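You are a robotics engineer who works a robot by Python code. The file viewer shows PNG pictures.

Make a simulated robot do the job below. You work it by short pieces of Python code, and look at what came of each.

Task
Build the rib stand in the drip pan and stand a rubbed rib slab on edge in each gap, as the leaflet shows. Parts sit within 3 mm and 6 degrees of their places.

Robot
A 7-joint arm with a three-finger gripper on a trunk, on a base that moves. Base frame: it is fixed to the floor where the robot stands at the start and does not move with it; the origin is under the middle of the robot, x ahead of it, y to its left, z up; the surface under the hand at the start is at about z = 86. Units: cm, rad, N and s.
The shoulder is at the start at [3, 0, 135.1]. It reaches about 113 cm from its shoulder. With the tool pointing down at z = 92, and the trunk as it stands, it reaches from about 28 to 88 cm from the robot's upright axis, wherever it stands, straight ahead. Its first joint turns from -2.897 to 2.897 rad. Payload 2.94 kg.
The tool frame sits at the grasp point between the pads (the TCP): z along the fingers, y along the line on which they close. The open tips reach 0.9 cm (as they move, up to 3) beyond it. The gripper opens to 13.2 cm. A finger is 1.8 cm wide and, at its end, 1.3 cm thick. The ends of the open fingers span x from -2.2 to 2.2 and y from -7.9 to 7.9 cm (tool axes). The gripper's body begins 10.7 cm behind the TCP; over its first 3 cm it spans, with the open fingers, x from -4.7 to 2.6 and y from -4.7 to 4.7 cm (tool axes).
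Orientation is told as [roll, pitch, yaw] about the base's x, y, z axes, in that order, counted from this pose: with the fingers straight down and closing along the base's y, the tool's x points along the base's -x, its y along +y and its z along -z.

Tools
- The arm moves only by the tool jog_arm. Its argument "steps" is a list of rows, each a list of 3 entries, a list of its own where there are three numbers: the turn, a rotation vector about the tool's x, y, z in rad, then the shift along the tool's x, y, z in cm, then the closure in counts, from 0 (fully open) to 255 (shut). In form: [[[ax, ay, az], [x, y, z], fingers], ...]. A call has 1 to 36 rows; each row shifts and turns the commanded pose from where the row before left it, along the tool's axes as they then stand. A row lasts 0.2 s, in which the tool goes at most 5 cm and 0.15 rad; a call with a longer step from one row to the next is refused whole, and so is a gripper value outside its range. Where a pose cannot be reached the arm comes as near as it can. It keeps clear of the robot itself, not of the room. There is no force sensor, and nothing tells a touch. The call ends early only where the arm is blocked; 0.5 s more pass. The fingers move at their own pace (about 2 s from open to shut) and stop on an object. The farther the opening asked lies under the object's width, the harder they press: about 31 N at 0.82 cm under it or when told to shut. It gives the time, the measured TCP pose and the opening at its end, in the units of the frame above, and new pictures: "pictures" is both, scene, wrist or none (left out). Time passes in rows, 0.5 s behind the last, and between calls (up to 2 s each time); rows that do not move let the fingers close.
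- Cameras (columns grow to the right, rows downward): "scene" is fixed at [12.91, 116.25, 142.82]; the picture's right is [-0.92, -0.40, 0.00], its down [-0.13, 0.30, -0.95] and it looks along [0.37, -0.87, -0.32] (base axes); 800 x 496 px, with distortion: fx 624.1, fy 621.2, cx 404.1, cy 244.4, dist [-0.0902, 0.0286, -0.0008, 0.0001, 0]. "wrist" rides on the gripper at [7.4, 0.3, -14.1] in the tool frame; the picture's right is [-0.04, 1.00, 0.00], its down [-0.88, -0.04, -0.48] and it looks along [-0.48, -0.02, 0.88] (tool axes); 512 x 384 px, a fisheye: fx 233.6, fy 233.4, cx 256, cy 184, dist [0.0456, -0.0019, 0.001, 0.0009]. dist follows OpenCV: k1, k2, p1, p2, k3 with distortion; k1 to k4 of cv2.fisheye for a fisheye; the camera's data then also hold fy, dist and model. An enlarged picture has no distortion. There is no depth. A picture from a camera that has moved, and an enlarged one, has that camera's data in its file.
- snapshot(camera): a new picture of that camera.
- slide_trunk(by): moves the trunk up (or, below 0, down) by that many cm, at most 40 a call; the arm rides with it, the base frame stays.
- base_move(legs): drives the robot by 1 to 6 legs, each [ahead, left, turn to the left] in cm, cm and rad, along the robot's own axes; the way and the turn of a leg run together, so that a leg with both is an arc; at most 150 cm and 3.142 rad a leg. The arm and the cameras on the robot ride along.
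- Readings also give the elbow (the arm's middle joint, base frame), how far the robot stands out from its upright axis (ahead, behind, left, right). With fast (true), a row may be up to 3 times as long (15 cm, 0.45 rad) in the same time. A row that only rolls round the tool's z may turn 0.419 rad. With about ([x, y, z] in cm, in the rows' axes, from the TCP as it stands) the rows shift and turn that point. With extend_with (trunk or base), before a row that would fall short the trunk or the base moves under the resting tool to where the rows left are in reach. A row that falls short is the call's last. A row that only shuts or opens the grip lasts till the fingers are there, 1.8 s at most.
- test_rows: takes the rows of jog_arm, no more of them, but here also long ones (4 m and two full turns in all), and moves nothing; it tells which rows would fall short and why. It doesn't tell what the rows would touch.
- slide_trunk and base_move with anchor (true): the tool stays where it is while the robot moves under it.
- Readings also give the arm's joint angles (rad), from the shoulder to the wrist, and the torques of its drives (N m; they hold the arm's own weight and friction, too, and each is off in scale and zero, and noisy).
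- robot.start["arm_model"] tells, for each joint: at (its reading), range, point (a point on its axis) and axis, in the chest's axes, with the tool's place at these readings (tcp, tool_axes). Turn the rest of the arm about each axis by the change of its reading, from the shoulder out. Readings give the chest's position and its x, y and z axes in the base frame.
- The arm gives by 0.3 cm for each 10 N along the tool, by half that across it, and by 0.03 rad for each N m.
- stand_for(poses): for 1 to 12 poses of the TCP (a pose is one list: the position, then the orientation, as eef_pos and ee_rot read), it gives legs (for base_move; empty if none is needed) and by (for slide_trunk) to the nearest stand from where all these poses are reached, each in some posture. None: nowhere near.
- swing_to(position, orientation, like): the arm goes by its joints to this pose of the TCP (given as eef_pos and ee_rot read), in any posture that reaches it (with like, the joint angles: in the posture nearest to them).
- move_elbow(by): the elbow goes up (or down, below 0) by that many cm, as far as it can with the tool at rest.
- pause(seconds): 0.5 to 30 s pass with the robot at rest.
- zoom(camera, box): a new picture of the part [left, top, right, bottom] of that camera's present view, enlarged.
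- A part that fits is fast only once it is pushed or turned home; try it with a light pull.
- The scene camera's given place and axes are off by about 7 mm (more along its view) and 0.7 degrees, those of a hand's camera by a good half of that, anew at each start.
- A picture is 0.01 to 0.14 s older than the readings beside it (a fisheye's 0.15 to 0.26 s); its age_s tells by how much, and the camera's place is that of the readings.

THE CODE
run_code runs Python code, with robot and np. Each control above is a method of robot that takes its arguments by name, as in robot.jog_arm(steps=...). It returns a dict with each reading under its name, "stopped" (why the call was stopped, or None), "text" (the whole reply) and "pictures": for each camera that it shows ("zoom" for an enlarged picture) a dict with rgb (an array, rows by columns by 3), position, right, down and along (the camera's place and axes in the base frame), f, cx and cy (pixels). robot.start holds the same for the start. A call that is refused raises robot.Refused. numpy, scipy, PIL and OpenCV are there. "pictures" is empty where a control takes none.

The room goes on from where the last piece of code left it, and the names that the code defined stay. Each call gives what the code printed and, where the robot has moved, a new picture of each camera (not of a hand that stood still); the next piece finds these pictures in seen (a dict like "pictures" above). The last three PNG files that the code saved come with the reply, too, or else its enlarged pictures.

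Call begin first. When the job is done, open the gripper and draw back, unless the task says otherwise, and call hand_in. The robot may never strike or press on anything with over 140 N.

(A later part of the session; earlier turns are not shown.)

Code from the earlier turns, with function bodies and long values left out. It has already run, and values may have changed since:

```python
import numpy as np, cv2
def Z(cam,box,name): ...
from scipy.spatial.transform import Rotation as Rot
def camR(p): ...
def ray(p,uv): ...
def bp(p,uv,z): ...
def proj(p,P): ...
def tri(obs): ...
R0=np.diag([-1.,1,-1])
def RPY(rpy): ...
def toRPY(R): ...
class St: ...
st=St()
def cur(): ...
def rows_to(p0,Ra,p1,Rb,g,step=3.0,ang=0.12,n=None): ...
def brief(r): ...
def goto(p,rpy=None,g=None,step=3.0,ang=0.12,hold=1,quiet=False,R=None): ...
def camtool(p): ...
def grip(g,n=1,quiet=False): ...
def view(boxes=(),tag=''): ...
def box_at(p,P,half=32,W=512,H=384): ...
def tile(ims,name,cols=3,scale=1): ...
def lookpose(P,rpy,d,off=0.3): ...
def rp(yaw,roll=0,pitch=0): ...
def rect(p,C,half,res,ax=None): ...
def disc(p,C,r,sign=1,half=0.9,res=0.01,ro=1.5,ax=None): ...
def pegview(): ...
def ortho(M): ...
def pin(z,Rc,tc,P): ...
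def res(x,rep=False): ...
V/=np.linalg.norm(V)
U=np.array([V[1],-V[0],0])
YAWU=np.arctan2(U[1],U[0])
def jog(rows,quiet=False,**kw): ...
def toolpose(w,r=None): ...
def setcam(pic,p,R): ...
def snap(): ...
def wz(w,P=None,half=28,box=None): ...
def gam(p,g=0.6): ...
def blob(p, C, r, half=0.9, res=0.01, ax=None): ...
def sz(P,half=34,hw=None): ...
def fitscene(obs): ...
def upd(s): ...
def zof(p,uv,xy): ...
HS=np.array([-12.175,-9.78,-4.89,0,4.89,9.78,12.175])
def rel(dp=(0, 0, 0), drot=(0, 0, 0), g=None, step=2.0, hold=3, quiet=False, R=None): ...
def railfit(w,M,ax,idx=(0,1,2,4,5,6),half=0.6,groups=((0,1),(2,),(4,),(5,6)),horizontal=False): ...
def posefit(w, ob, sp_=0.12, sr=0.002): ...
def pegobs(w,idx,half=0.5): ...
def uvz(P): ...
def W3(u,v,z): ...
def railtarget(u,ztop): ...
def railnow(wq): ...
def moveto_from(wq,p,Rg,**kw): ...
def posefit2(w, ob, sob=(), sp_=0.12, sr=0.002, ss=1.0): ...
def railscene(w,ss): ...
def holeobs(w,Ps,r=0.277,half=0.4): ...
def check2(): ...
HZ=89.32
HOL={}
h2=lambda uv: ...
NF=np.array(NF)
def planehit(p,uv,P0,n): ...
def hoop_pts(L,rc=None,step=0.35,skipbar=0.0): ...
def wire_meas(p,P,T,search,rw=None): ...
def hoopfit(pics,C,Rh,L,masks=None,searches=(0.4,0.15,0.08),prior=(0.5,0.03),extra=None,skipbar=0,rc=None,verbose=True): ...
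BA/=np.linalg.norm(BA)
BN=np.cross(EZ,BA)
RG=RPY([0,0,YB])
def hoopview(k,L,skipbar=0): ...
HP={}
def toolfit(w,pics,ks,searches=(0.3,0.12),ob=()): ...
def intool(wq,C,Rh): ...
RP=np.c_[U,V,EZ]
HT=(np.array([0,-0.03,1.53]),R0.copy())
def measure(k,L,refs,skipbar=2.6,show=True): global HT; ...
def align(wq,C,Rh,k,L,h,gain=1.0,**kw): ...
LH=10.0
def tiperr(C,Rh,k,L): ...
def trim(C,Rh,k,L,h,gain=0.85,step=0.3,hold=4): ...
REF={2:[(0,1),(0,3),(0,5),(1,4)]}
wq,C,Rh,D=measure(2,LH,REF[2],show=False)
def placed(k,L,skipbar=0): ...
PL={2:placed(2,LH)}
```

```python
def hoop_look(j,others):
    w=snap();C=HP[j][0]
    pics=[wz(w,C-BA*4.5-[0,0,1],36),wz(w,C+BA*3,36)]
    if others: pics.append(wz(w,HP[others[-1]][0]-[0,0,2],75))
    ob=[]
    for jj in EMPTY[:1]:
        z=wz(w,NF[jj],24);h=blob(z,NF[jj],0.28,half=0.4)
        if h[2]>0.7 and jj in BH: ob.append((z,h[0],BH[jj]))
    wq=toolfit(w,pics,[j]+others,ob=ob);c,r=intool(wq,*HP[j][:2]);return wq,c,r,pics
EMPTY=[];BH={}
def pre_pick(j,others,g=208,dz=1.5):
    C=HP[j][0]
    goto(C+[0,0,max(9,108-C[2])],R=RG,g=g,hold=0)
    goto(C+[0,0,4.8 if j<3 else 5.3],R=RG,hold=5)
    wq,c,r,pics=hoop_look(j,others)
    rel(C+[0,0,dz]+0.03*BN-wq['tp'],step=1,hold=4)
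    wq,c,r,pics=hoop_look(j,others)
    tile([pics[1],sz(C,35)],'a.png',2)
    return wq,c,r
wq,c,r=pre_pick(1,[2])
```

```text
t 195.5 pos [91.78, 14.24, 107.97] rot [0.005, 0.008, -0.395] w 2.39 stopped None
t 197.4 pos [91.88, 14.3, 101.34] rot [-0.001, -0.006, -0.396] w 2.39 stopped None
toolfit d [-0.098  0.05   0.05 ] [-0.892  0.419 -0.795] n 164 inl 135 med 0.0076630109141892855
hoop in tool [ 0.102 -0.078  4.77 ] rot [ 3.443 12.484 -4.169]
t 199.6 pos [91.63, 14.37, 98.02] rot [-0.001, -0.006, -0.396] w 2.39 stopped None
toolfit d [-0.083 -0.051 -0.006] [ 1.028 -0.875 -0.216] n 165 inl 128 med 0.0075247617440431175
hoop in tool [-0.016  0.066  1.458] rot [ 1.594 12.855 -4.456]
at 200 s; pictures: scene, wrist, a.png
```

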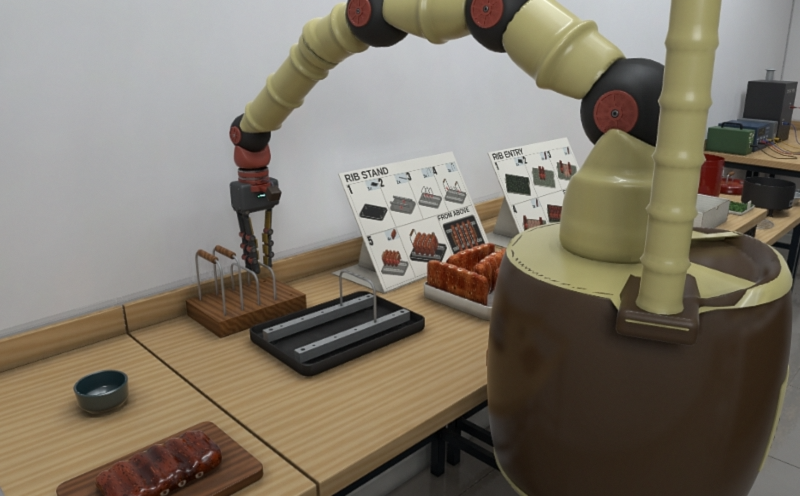

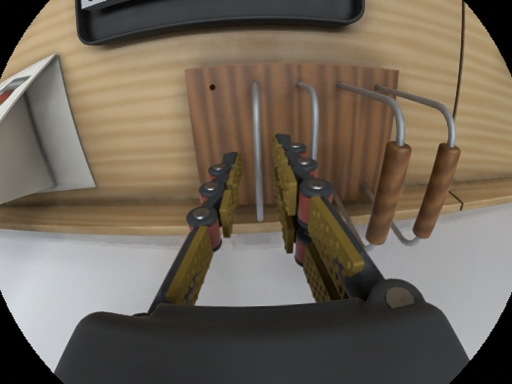

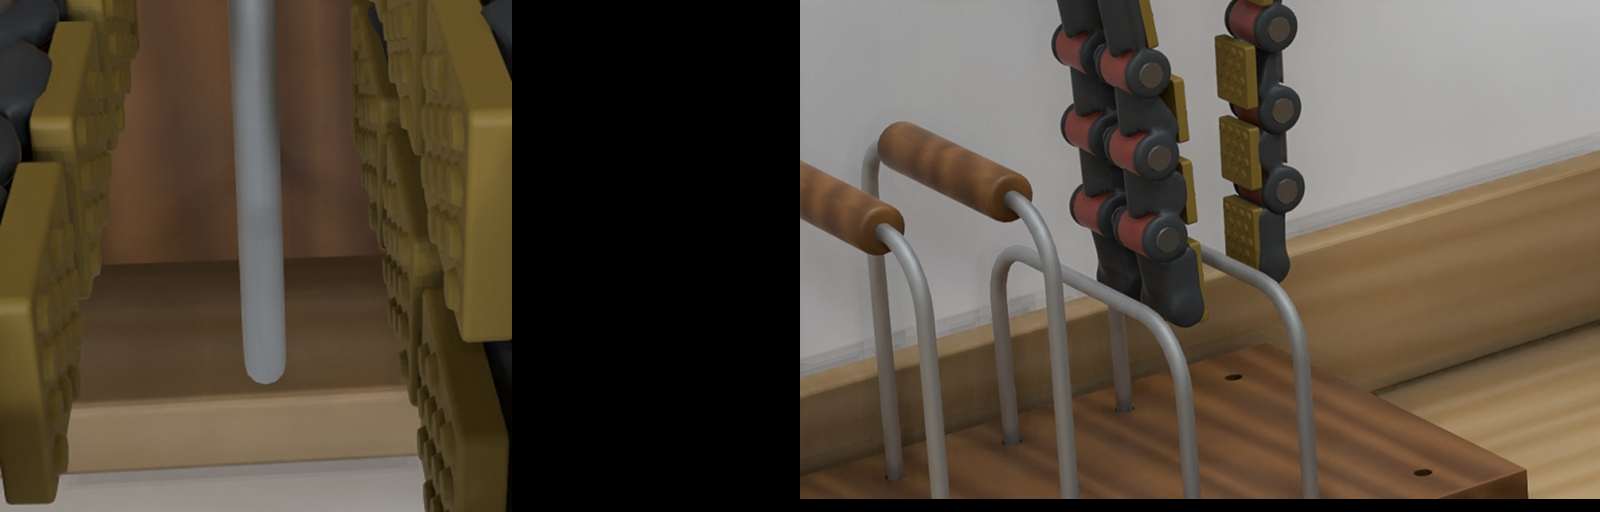

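```python
def do_pick(j,c,gs=(235,255)):
    rel((c[1]+0.027)*0.8*BN,hold=2,quiet=True)
    grip(gs[0],2,True);grip(gs[1],4)
    rel([0,0,1.0],step=0.25,hold=1,quiet=True);print(st.r['joint torques'])
    rel([0,0,3.6],step=0.4,hold=3);print(st.r['joint torques'])
    s0=sz(HP[j][0]+[0,0,-1],45);tile([s0],'a.png')
    h=blob(s0,NF[j],0.28,half=0.5);print('block hole moved',h[4]-NF[j])
do_pick(1,c)
```

```text
t 203.1 pos [91.74, 14.54, 98.01] rot [-0.002, -0.003, -0.394] w 0.42 stopped None
[-0.26, -51.09, -16.75, -12.8, -0.24, 0.12, -0.13]
t 206.7 pos [91.63, 14.3, 102.59] rot [-0.002, -0.003, -0.394] w 0.42 stopped None
[0.04, -51.76, -16.61, -13.16, -0.33, -0.22, -0.09]
block hole moved [-0.003 -0.018  0.   ]
at 207 s; pictures: scene, wrist, a.png
```

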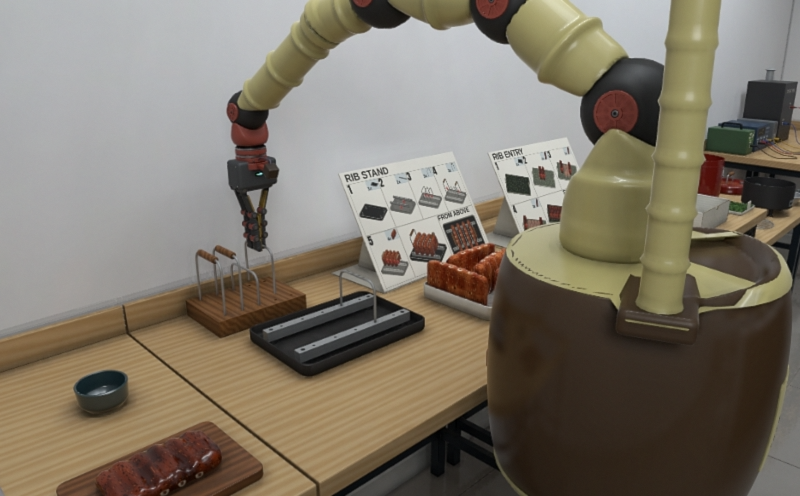

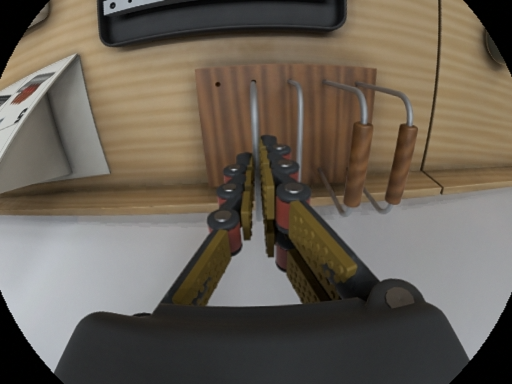

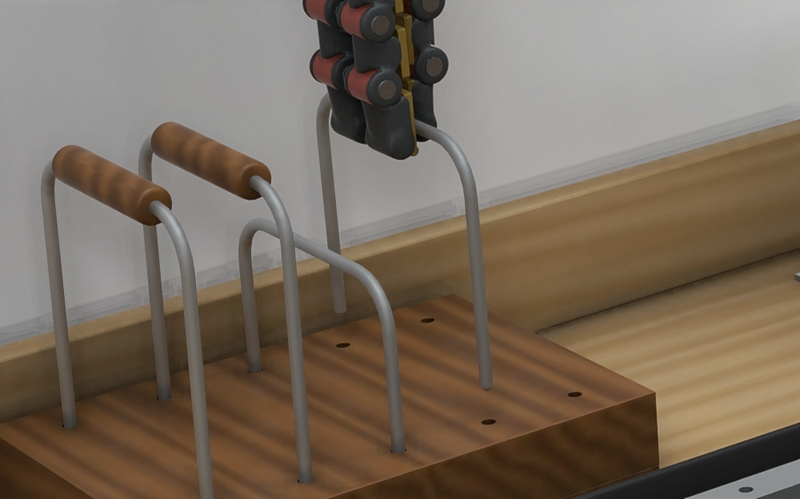

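```python
def carry(k,L,dz=1.5,via=None):
    global HT
    ztcp=HZ+L+dz
    rel([0,0,2],hold=0,quiet=True)
    z=max(cur()[0][2],ztcp+3.5)
    for u,v in (via or [(12,HS[k])]): goto(W3(u,v,z),R=RPY([0,0,YAWU]),hold=0,quiet=True)
    goto(W3(0,HS[k],z),R=RPY([0,0,YAWU]),hold=0,quiet=True)
    goto(W3(0,HS[k],ztcp+1.3),R=RPY([0,0,YAWU]),hold=5)
    HT=(np.array([0,-0.03,dz]),R0.copy())
REF[3]=[(0,1),(0,4),(0,5),(1,5)]
carry(3,LH)
wq,C,Rh,D=measure(3,LH,REF[3],show=False)
align(wq,C,Rh,3,LH,0.45,gain=0.8,step=0.5,hold=4)
wq,C,Rh,D=measure(3,LH,REF[3],show=False)
trim(C,Rh,3,LH,0.2)
wq,C,Rh,D=measure(3,LH,REF[3])
```

```text
t 212.9 pos [69.54, 19.13, 101.87] rot [0.002, -0.002, -0.414] w 0.42 stopped None
posefit d [-0.054 -0.027  0.184] [0.147 0.575 0.098] res (sigma) [-0.   0.3  0.2 -0.4  0.1 -0.1 -0.4  0.3]
 n 30 inl 30 med |e| cm 0.0018 rw 0.25
 n 8 inl 4 med |e| cm 0.0164 rw 0.257
 n 62 inl 58 med |e| cm 0.0039 rw 0.247
 n 18 inl 18 med |e| cm 0.0044 rw 0.248
 n 14 inl 14 med |e| cm 0.004 rw 0.246
hoop in tool [-0.125 -0.031  1.691] rot [-10.455   4.877  -0.446]
tips-holes near [ 0.026 -0.361  1.032] far [ 0.028 -0.368  1.003] rot [-9.886  2.658 -0.756]
t 214.1 pos [69.46, 19.3, 101.46] rot [0.007, -0.008, -0.413] w 0.42 stopped None
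posefit d [ 0.044 -0.001 -0.001] [ 0.429  0.663 -0.498] res (sigma) [ 0.   0.2 -0.  -0.2  0.3  0.  -0.4  0. ]
 n 30 inl 30 med |e| cm 0.0013 rw 0.25
 n 8 inl 6 med |e| cm 0.0072 rw 0.252
 n 62 inl 57 med |e| cm 0.0049 rw 0.247
 n 20 inl 20 med |e| cm 0.0037 rw 0.248
 n 30 inl 30 med |e| cm 0.0052 rw 0.247
hoop in tool [-0.109 -0.028  1.571] rot [-10.295   3.518  -0.004]
tips-holes near [ 0.039 -0.089  0.478] far [ 0.041 -0.1    0.507] rot [-3.583 -2.678 -1.168]
t 215.4 pos [69.47, 19.39, 100.95] rot [0.007, -0.008, -0.413] w 0.42 stopped None
posefit d [ 0.    -0.006  0.032] [-0.116  1.719 -0.154] res (sigma) [-0.1  0.1  0.  -0.   0.3  0.1 -0.3 -0.3]
 n 30 inl 30 med |e| cm 0.0012 rw 0.248
 n 8 inl 6 med |e| cm 0.0073 rw 0.253
 n 62 inl 57 med |e| cm 0.0058 rw 0.247
 n 22 inl 22 med |e| cm 0.0042 rw 0.248
 n 32 inl 32 med |e| cm 0.0051 rw 0.247
hoop in tool [-0.091 -0.029  1.568] rot [-10.403   3.21   -0.119]
tips-holes near [-0.02  -0.025  0.164] far [-0.018 -0.033  0.201] rot [-4.132 -3.366 -0.871]
at 215 s; pictures: scene, wrist, a.png, b.png
```

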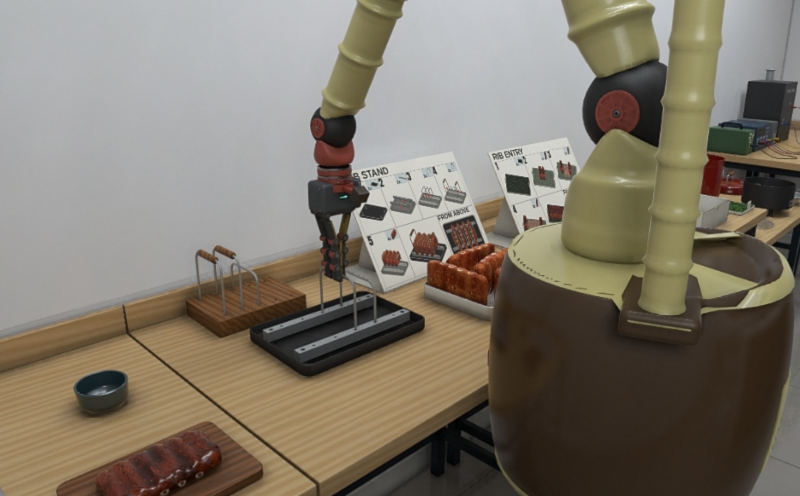

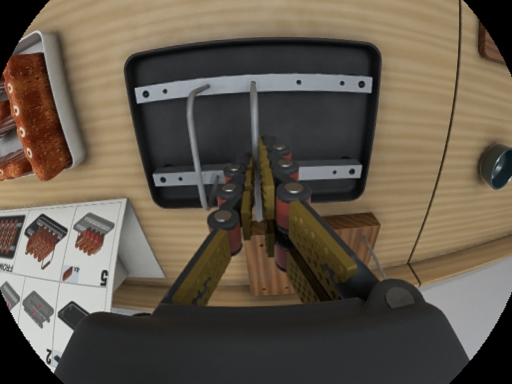

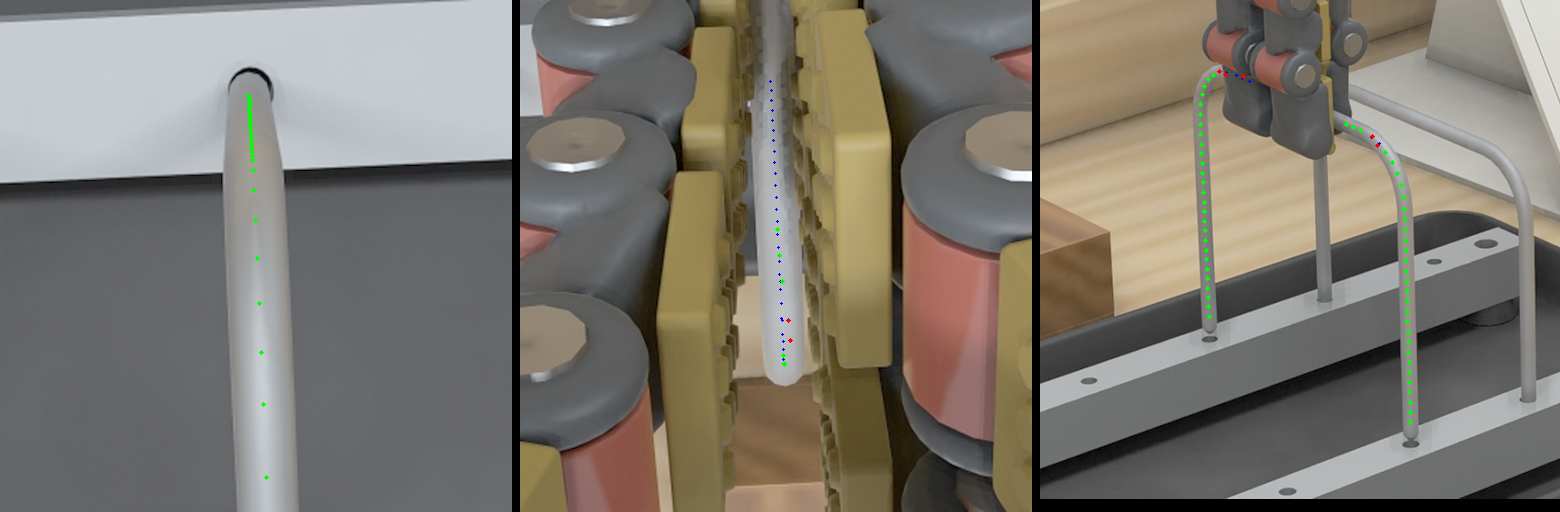

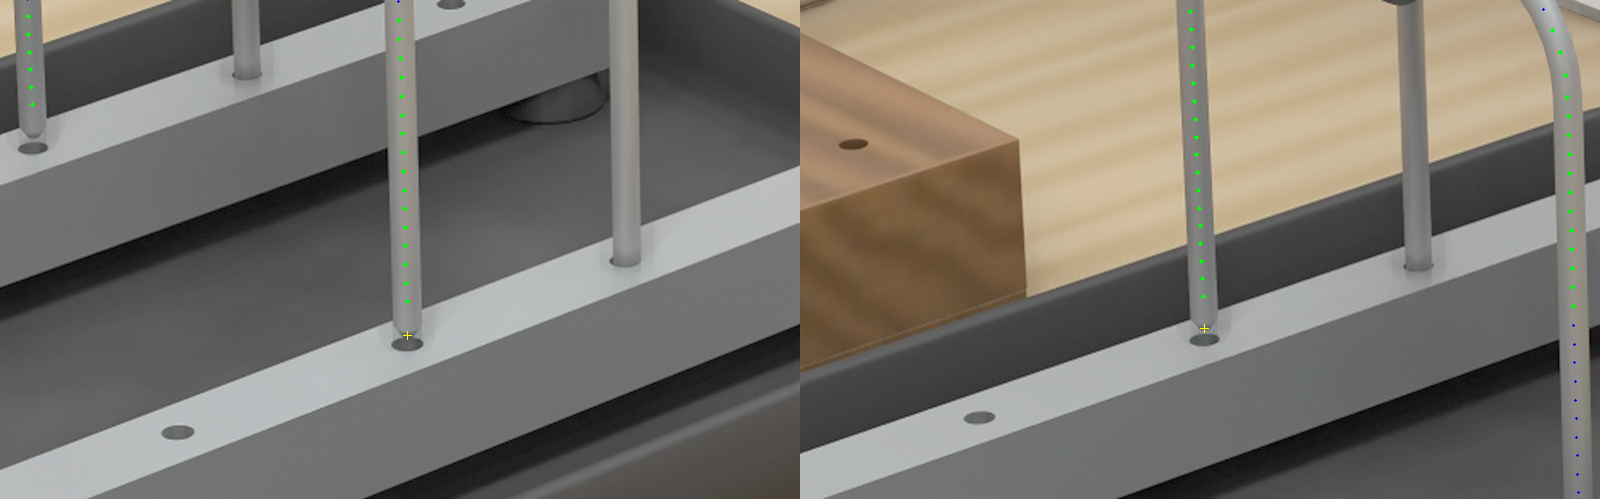

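```python
def insert(k,L,C,Rh,skipbar=2.6,gopen=212):
    e=tiperr(C,Rh,k,L);assert np.hypot(*e[:2])<0.09
    rel([-0.8*e[0],-0.8*e[1],-0.75-e[2]],step=0.15,hold=3);print(st.r['joint torques'])
    wq,C,Rh,D=measure(k,L,REF[k],skipbar=skipbar,show=False)
    e=tiperr(C,Rh,k,L);tile([gam(D['sN']),gam(D['sF'])],'b.png',2)
    assert e[2]<-0.55 and np.hypot(*e[:2])<0.12 and abs(Rh[2,0])<0.02
    rel([-0.6*e[0],-0.6*e[1],-2.02-e[2]],step=0.15,hold=3);print(st.r['joint torques'])
    wq,C,Rh,D=measure(k,L,REF[k],skipbar=skipbar,show=False)
    e=tiperr(C,Rh,k,L);tile([gam(D['sN']),gam(D['sF'])],'b.png',2)
    assert e[2]<-1.6
    rel([0,0,0.28],step=0.2,hold=2,quiet=True)
    grip(gopen,3)
    rel([0,0,4],step=1,hold=0)
insert(3,LH,C,Rh)
goto(W3(-2,4.5,108),R=RPY([0,0,YAWU]),g=208,hold=5)
PL[3]=placed(3,LH)
```

```text
t 217.5 pos [69.49, 19.45, 100.13] rot [0.007, -0.008, -0.413] w 0.42 stopped None
[0.45, -35.97, -12.72, -9.36, -0.2, -0.06, -0.2]
posefit d [-0.021  0.04   0.06 ] [-0.461  1.488  0.554] res (sigma) [-0.1  0.1  0.3  0.2  0.  -0.2 -0.3 -0.1]
 n 30 inl 30 med |e| cm 0.0036 rw 0.247
 n 8 inl 6 med |e| cm 0.0032 rw 0.253
 n 59 inl 55 med |e| cm 0.0064 rw 0.248
 n 24 inl 24 med |e| cm 0.0052 rw 0.249
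 n 36 inl 36 med |e| cm 0.0047 rw 0.247
hoop in tool [-0.083 -0.03   1.561] rot [-10.185   4.198  -0.22 ]
tips-holes near [-0.017  0.007 -0.711] far [-0.015 -0.    -0.684] rot [-4.225 -2.493 -0.82 ]
t 220.0 pos [69.63, 19.34, 99.11] rot [0.006, -0.004, -0.414] w 0.42 stopped None
[0.05, -32.29, -10.56, -7.03, -0.35, -0.15, -0.15]
posefit d [-0.068  0.013  0.074] [0.1   0.048 1.337] res (sigma) [ 0.1  0.2  0.2  0.1 -0.  -0.6 -0.3  0.3]
 n 30 inl 30 med |e| cm 0.0022 rw 0.248
 n 8 inl 7 med |e| cm 0.0058 rw 0.252
 n 55 inl 51 med |e| cm 0.0054 rw 0.247
 n 25 inl 25 med |e| cm 0.0034 rw 0.248
 n 40 inl 40 med |e| cm 0.0038 rw 0.248
hoop in tool [-0.069 -0.031  1.549] rot [-10.966   5.796  -0.519]
tips-holes near [-0.012 -0.001 -1.698] far [-0.01  -0.009 -1.714] rot [-4.289  1.453 -0.884]
t 222.2 pos [69.39, 19.42, 99.05] rot [0.008, -0.006, -0.414] w 2.19 stopped None
t 223.5 pos [69.44, 19.5, 103.12] rot [0.008, -0.006, -0.414] w 2.19 stopped None
t 225.2 pos [69.67, 24.35, 107.9] rot [0.0, 0.002, -0.413] w 2.4 stopped None
weak hole 0.5484837293624878
posefit d [ 0.027 -0.123  0.033] [-0.754 -0.056  0.206] res (sigma) [-0.  0. -0.  0.]
 n 48 inl 38 med |e| cm 0.0021 rw 0.247
 n 70 inl 66 med |e| cm 0.0023 rw 0.246
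placed 3 [-0.028 -0.034 97.611] [ 1.022  2.535 -1.803]
at 225 s; pictures: scene, wrist, b.png, a.png
```

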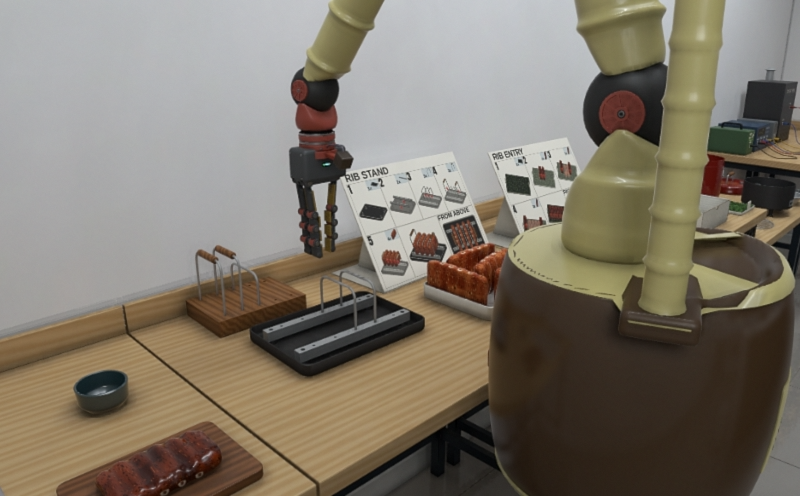

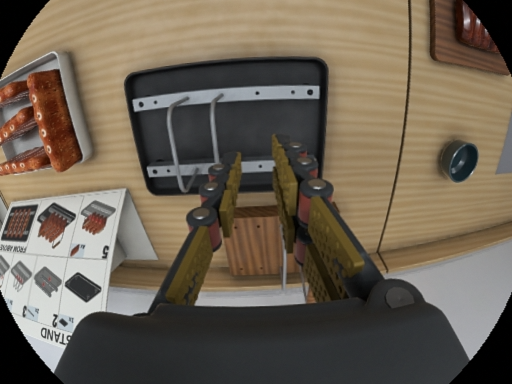

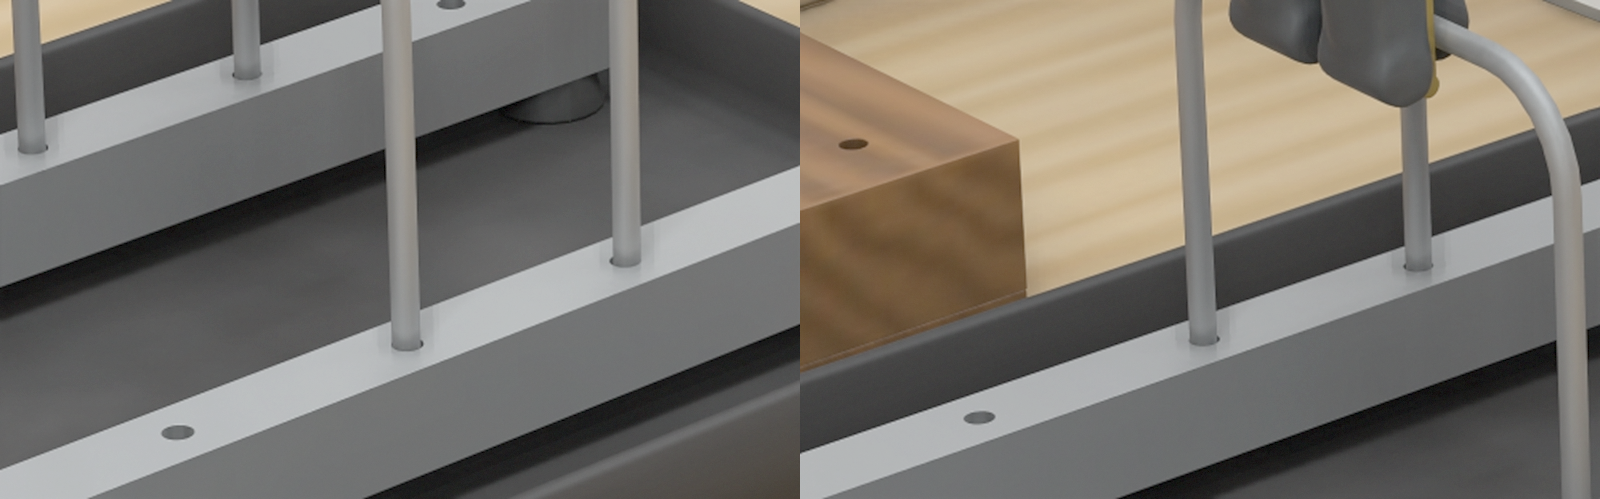

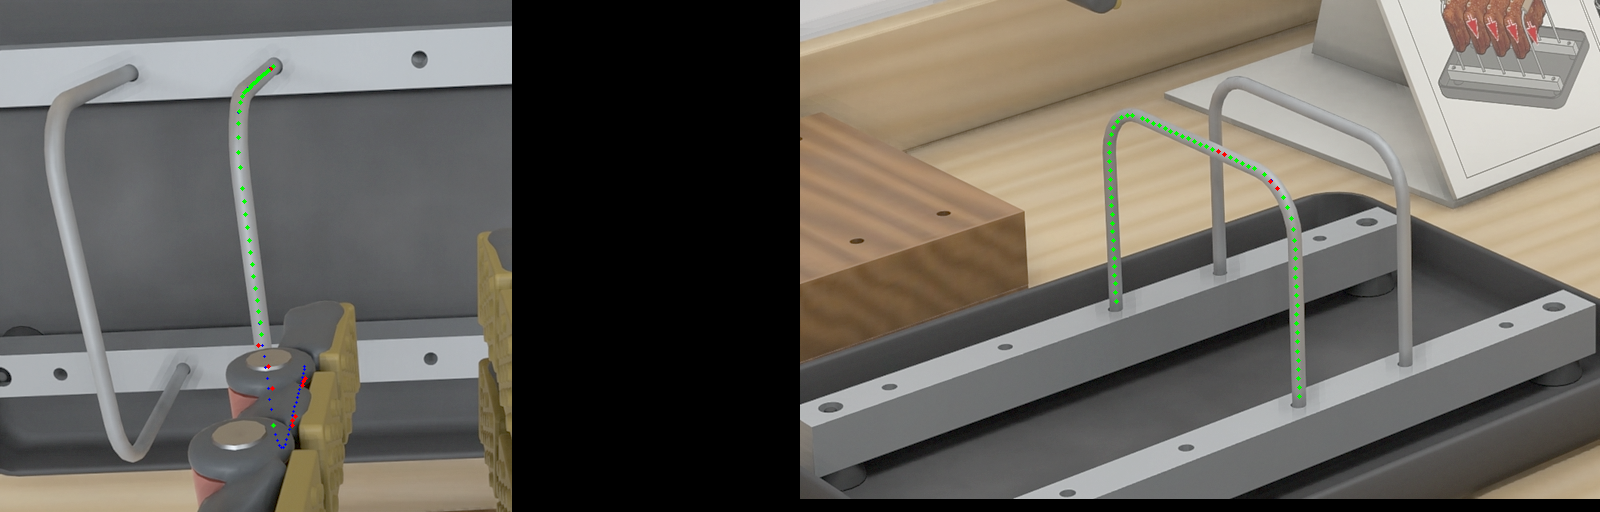

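```python
grip(230,3)
w=snap();z=wz(w,box=[205,120,335,260]);tile([z],'a.png',scale=2)
s=sz(w['tp']+[0,0,3],40);tile([s],'b.png',scale=2)
print(w['tp'])
```

```text
t 226.4 pos [69.71, 24.32, 107.94] rot [0.0, 0.004, -0.413] w 1.31 stopped None
[ 69.78   24.332 107.971]
at 226 s; pictures: scene, wrist, a.png, b.png
```

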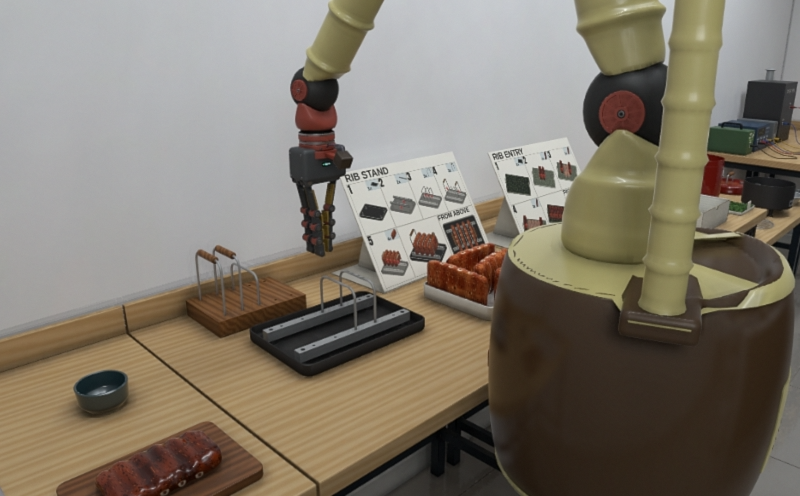

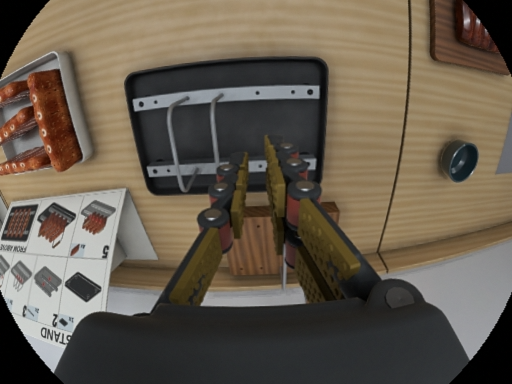

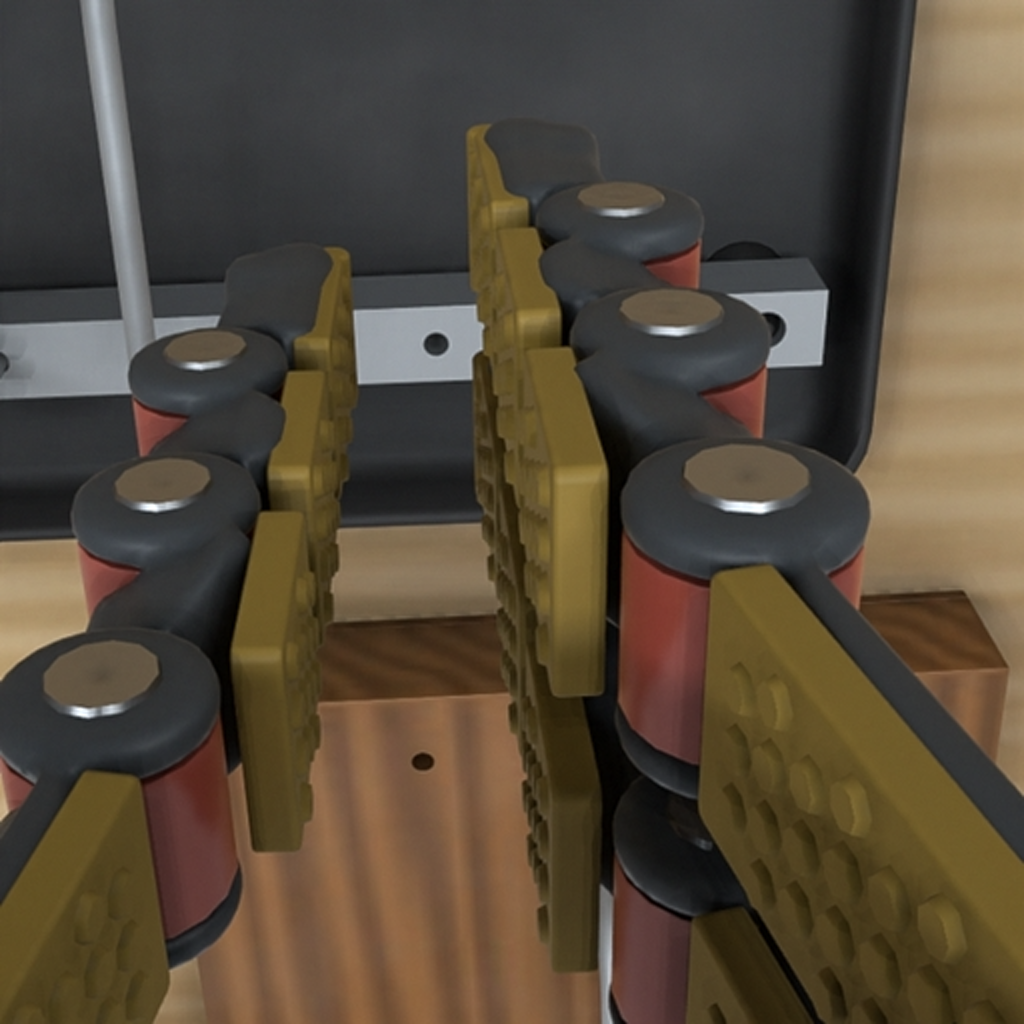

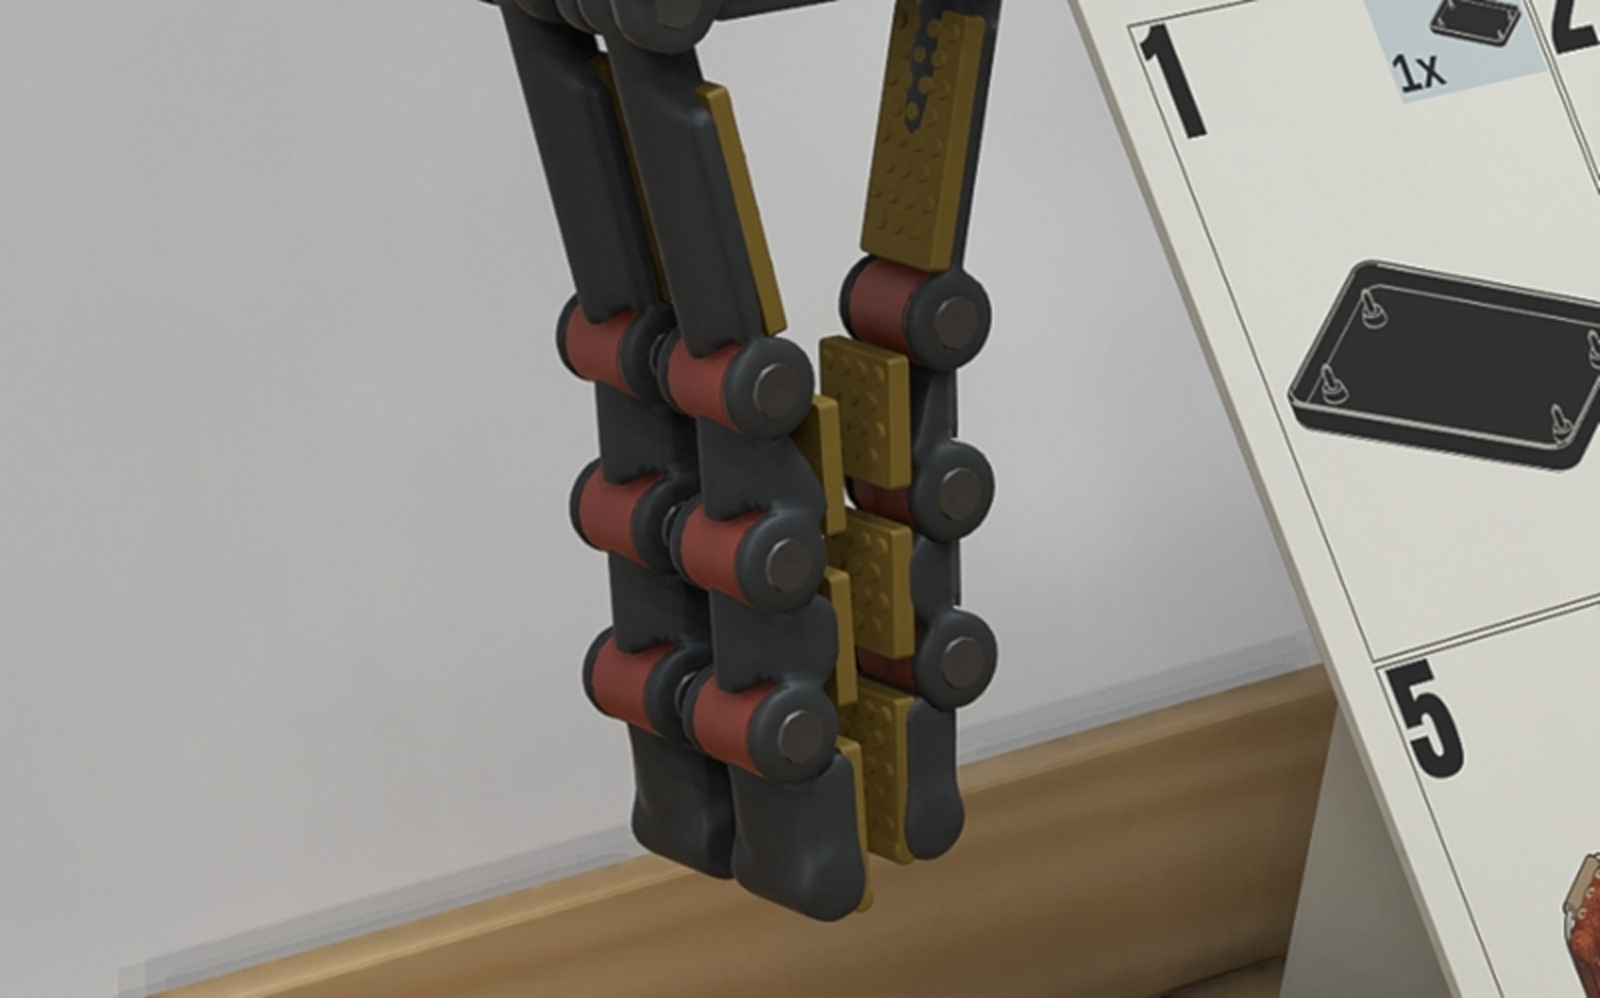

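```python
T=lambda X:w['tR'].T@(X-w['tp'])
for nm,a,b in [('R k3',(747,474),(777,390)),('R k2',(672,311),(789,564)),('R k1',(621,198),(800,737)),('L k3',(102,675),(955,322)),('L k2',(163,482),(960,493)),('L k1',(205,348),(964,662)),('L padtip',(345,250),(905,862)),('R padtip',(474,127),(866,908))]:
    X,e=tri([(z,h2(a)),(s,h2(b))]);print(nm,T(X),np.round(e,1))
def onx(uv,x): return T(planehit(z,h2(uv),w['tp']+w['tR']@[x,0,0],w['tR'][:,0]))
for uv in [(870,512),(770,340),(704,222),(598,150),(468,150),(622,512)]: print(uv,onx(uv,2.15))
for uv in [(72,512),(129,372),(226,280),(350,280)]: print(uv,onx(uv,0.85))
```

```text
R k3 [ 2.369  2.021 -5.507] [0.7 0.3]
R k2 [ 2.359  1.955 -2.927] [0.1 0. ]
R k1 [ 2.353  1.899 -0.32 ] [0.1 0.1]
L k3 [ 1.085 -2.037 -5.516] [0.8 0.4]
L k2 [ 1.09  -1.986 -2.933] [0.3 0.2]
L k1 [ 1.086 -1.935 -0.34 ] [0.7 0.4]
L padtip [ 0.949 -0.762  2.541] [2.9 2.1]
R padtip [2.178 0.734 2.607] [0.9 0.6]
(870, 512) [ 2.15   2.741 -5.628]
(770, 340) [ 2.15   2.669 -3.06 ]
(704, 222) [ 2.15   2.619 -0.468]
(598, 150) [2.15  1.931 1.758]
(468, 150) [2.15  0.629 1.943]
(622, 512) [ 2.15   1.268 -5.513]
(72, 512) [ 0.85  -2.732 -2.935]
(129, 372) [ 0.85  -2.664 -0.308]
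(226, 280) [ 0.85  -1.964  1.94 ]
(350, 280) [ 0.85  -0.646  1.793]
at 226 s; pictures: none, as the robot has not moved
```

```python
C=HP[2][0]
goto(C+[0,0,11]-0.5*BN,R=RG,g=230,hold=2)
goto(C+[0,0,4.8]-0.5*BN,R=RG,hold=5,step=2)
wq,c,r,pics=hoop_look(2,[3,4])
rel(C+[0,0,4.0]-0.05*BN-wq['tp'],step=1,hold=3)
wq,c,r,pics=hoop_look(2,[3,4])
assert abs(c[1])<0.25
rel(C+[0,0,1.5]-0.0*BN-wq['tp'],step=0.7,hold=4)
wq,c,r,pics=hoop_look(2,[3,4])
tile([pics[1],sz(C,35)],'a.png',2)
```

```text
t 229.8 pos [93.11, 17.42, 107.66] rot [-0.001, -0.006, -0.397] w 1.31 stopped None
t 231.6 pos [92.9, 17.64, 101.32] rot [0.0, 0.002, -0.398] w 1.31 stopped None
toolfit d [-0.04  -0.009  0.044] [-4.065 -1.525 -1.281] n 172 inl 142 med 0.004909770976895362
hoop in tool [-0.209  0.518  4.862] rot [-1.127  1.993 -0.069]
t 232.7 pos [93.16, 17.77, 100.52] rot [0.0, 0.002, -0.398] w 1.31 stopped None
toolfit d [-0.002  0.095  0.12 ] [-3.801 -2.636  1.48 ] n 177 inl 144 med 0.005378240877838194
hoop in tool [0.058 0.105 4.106] rot [-2.197  2.46  -0.836]
t 234.3 pos [93.24, 18.03, 97.87] rot [0.0, 0.002, -0.398] w 1.31 stopped None
toolfit d [-0.039  0.014  0.049] [-6.956 -0.76   0.895] n 114 inl 97 med 0.006196382681604467
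hoop in tool [ 0.013 -0.074  1.43 ] rot [ 1.323  2.9   -1.056]
at 234 s; pictures: scene, wrist, a.png
```

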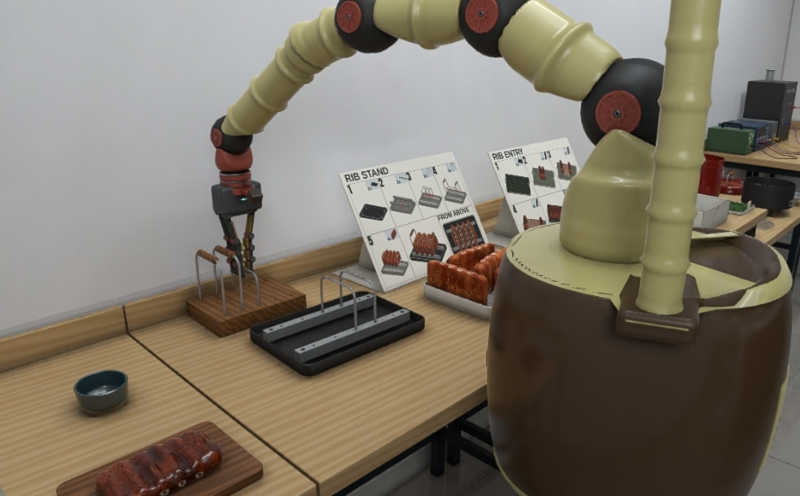

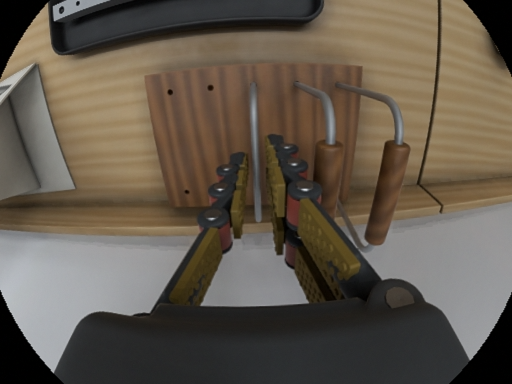

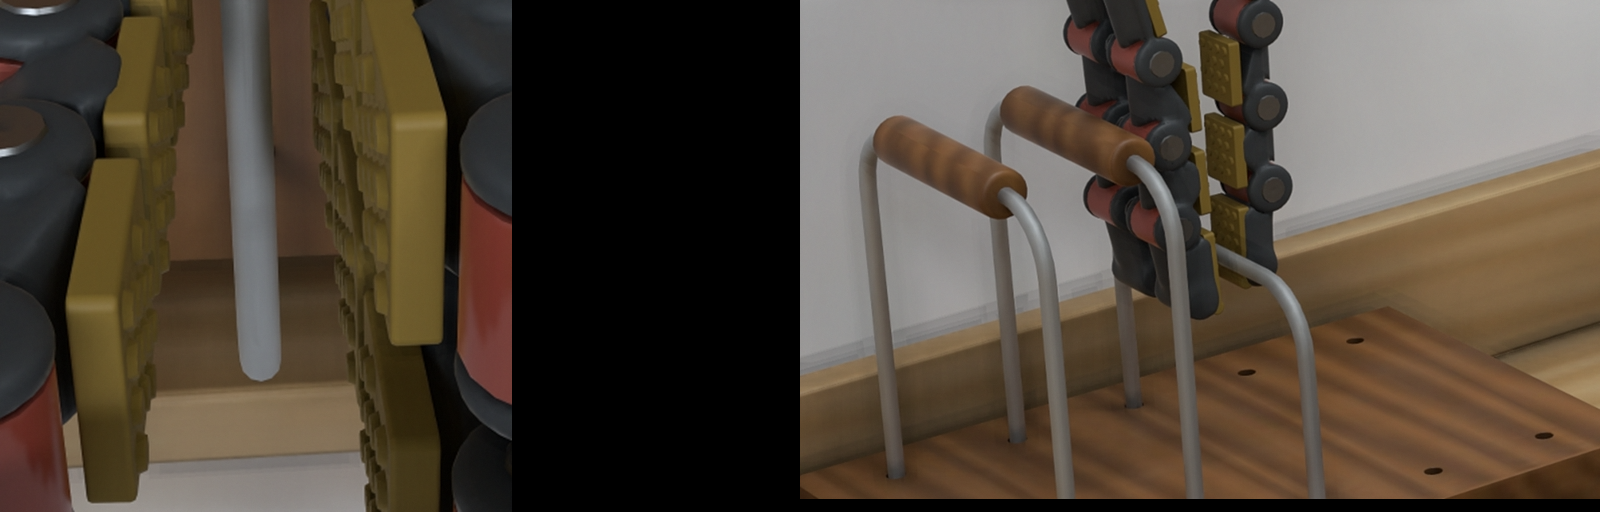

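```python
do_pick(2,c,gs=(240,255))
REF[4]=[(0,1),(0,5),(1,1)]
carry(4,LH,via=[(20,6),(12,HS[4])])
wq,C,Rh,D=measure(4,LH,REF[4],show=False)
align(wq,C,Rh,4,LH,0.45,gain=0.8,step=0.5,hold=4)
wq,C,Rh,D=measure(4,LH,REF[4],show=False)
trim(C,Rh,4,LH,0.2)
wq,C,Rh,D=measure(4,LH,REF[4])
```

```text
t 237.6 pos [93.34, 18.05, 97.85] rot [0.0, 0.007, -0.396] w 0.44 stopped None
[0.05, -51.37, -16.31, -13.66, -0.19, -0.05, -0.09]
t 241.4 pos [93.39, 17.86, 102.57] rot [0.0, 0.007, -0.396] w 0.44 stopped None
[-0.04, -51.24, -16.97, -13.49, -0.24, -0.13, -0.14]
block hole moved [-0.026  0.006  0.   ]
t 247.7 pos [71.55, 23.82, 102.1] rot [0.01, 0.0, -0.418] w 0.44 stopped None
weak hole 0.6718696355819702
posefit d [-0.062  0.033  0.025] [ 0.094  0.27  -0.596] res (sigma) [-0. -0.  0.  0.]
 n 29 inl 28 med |e| cm 0.0036 rw 0.258
 n 8 inl 5 med |e| cm 0.0124 rw 0.25
 n 63 inl 58 med |e| cm 0.0047 rw 0.249
 n 12 inl 12 med |e| cm 0.0021 rw 0.25
 n 35 inl 35 med |e| cm 0.0056 rw 0.25
hoop in tool [-0.116 -0.029  1.4  ] rot [ 2.18  -2.804  0.075]
tips-holes near [0.108 0.141 1.361] far [0.106 0.076 1.379] rot [10.805 -1.66  -6.036]
t 249.0 pos [71.67, 23.73, 101.15] rot [-0.005, 0.004, -0.408] w 0.44 stopped None
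weak hole 0.3492039144039154
posefit d [0.005 0.016 0.061] [-0.012  0.116 -0.828] res (sigma) [-0. -0.  0.  0.]
 n 30 inl 30 med |e| cm 0.0016 rw 0.242
 n 8 inl 6 med |e| cm 0.0082 rw 0.253
 n 64 inl 58 med |e| cm 0.0046 rw 0.249
 n 19 inl 19 med |e| cm 0.0025 rw 0.249
 n 39 inl 39 med |e| cm 0.0034 rw 0.25
hoop in tool [ 0.051 -0.029  1.292] rot [ 3.164 -3.985 -1.002]
tips-holes near [ 0.071 -0.08   0.568] far [ 0.069 -0.046  0.581] rot [-2.452 -1.2    2.912]
t 250.3 pos [71.57, 23.81, 100.94] rot [-0.005, 0.004, -0.408] w 0.44 stopped None
weak hole 0.35106363892555237
posefit d [ 0.055 -0.055 -0.009] [-0.149 -0.204 -0.374] res (sigma) [ 0. -0. -0.  0.]
 n 30 inl 30 med |e| cm 0.0019 rw 0.244
 n 8 inl 5 med |e| cm 0.0124 rw 0.253
 n 64 inl 57 med |e| cm 0.0041 rw 0.25
 n 19 inl 19 med |e| cm 0.0028 rw 0.25
 n 41 inl 41 med |e| cm 0.0035 rw 0.25
hoop in tool [ 0.041 -0.029  1.303] rot [ 3.214 -4.455 -0.699]
tips-holes near [ 0.074 -0.051  0.259] far [ 0.072 -0.02   0.273] rot [-2.39  -1.328  2.645]
at 250 s; pictures: scene, wrist, a.png, b.png
```

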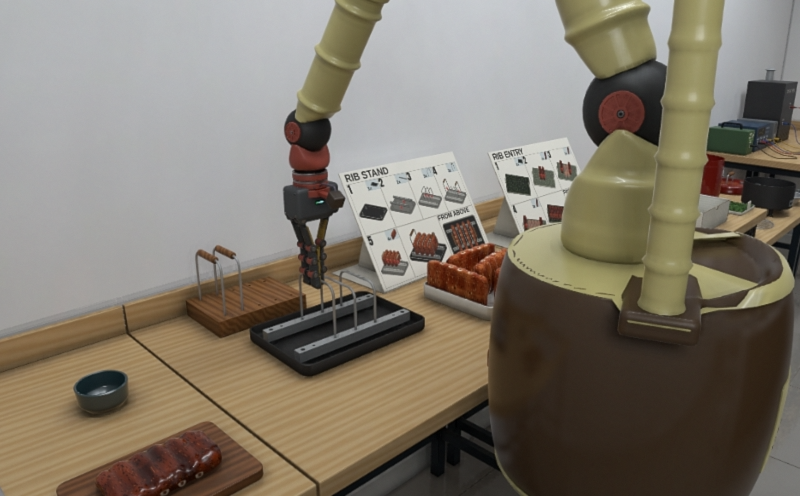

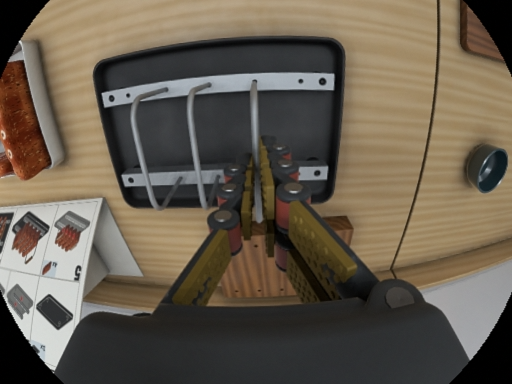

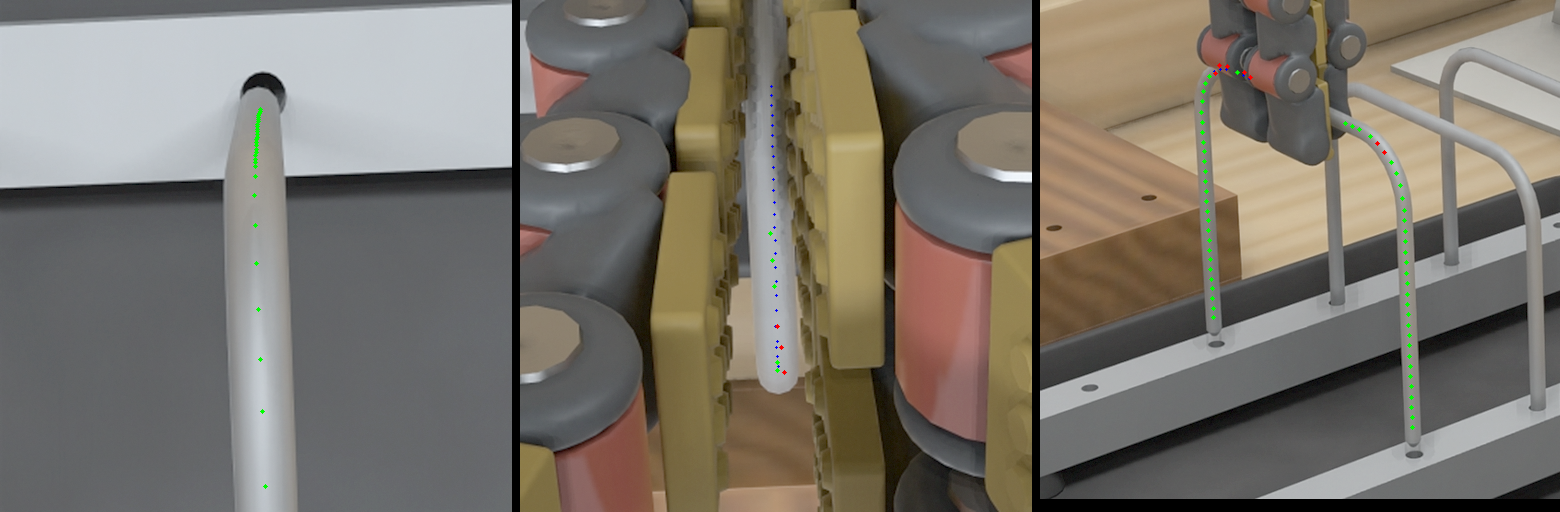

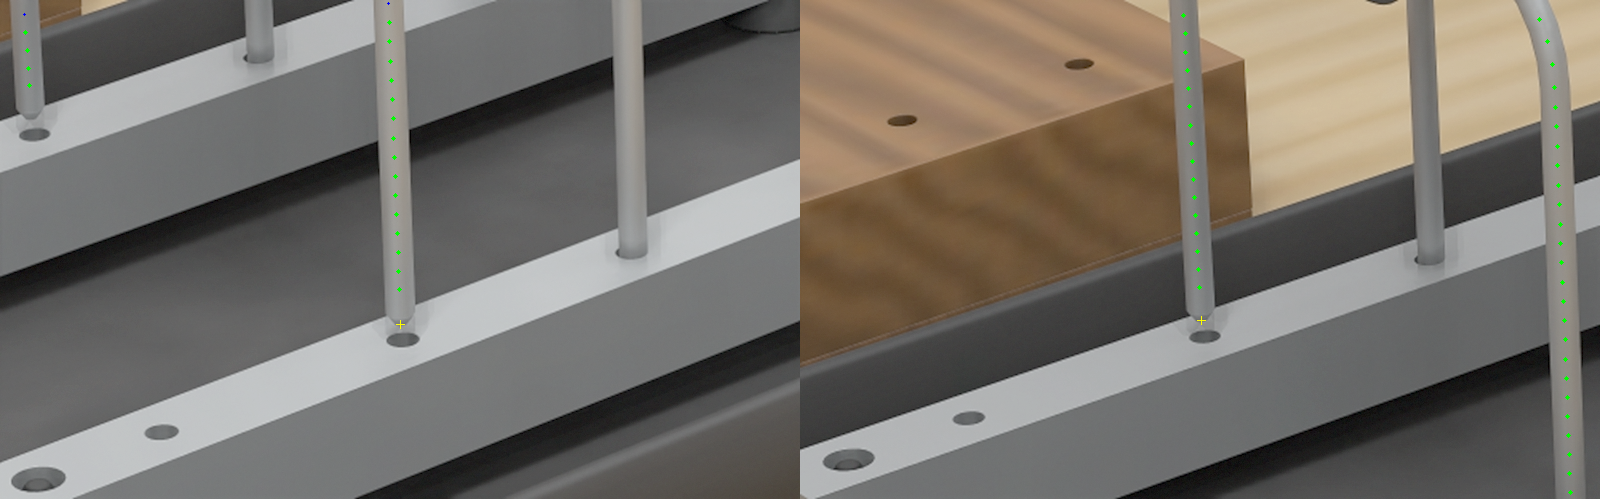

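```python
w=snap();ob,vis=pegobs(w,[0,1,2,3],half=0.3);wq=posefit2(w,ob)
for key in [(0,1),(0,5)]:
    z=wz(wq,HOL[key],24);h=blob(z,HOL[key],0.277,half=0.3);print('wrist',key,uvz(h[4])-uvz(HOL[key]),h[2])
for key in [(0,1),(0,4),(0,5),(1,1),(1,4),(1,5)]:
    s=sz(HOL[key],22);h=blob(s,HOL[key],0.277,half=0.3);print('scene',key,uvz(h[4])-uvz(HOL[key]),h[0]-proj(s,HOL[key])[0],h[2])
tile(vis,'a.png',4)
```

```text
posefit d [ 0.052 -0.05  -0.005] [-0.375  0.234 -0.588] res (sigma) [ 0.  -0.9  0.5 -0.4  0.7  1.  -1.1  0.3]
wrist (0, 1) [-0.011 -0.006  0.   ] 0.9617764353752136
wrist (0, 5) [-0.007  0.001  0.   ] 0.9002227187156677
scene (0, 1) [-0.027 -0.013  0.   ] [1.544 0.26 ] 0.9593065977096558
scene (0, 4) [ 0.007 -0.032  0.   ] [ 1.261 -0.731] 0.9478118419647217
scene (0, 5) [ 0.018 -0.038  0.   ] [ 1.3   -1.113] 0.9683079719543457
scene (1, 1) [-0.046  0.016  0.   ] [0.864 0.925] 0.9489368796348572
scene (1, 4) [-0.038 -0.005  0.   ] [1.44  0.589] 0.9440023899078369
scene (1, 5) [-0.035 -0.005  0.   ] [1.356 0.564] 0.9594327211380005
at 250 s; pictures: a.png
```

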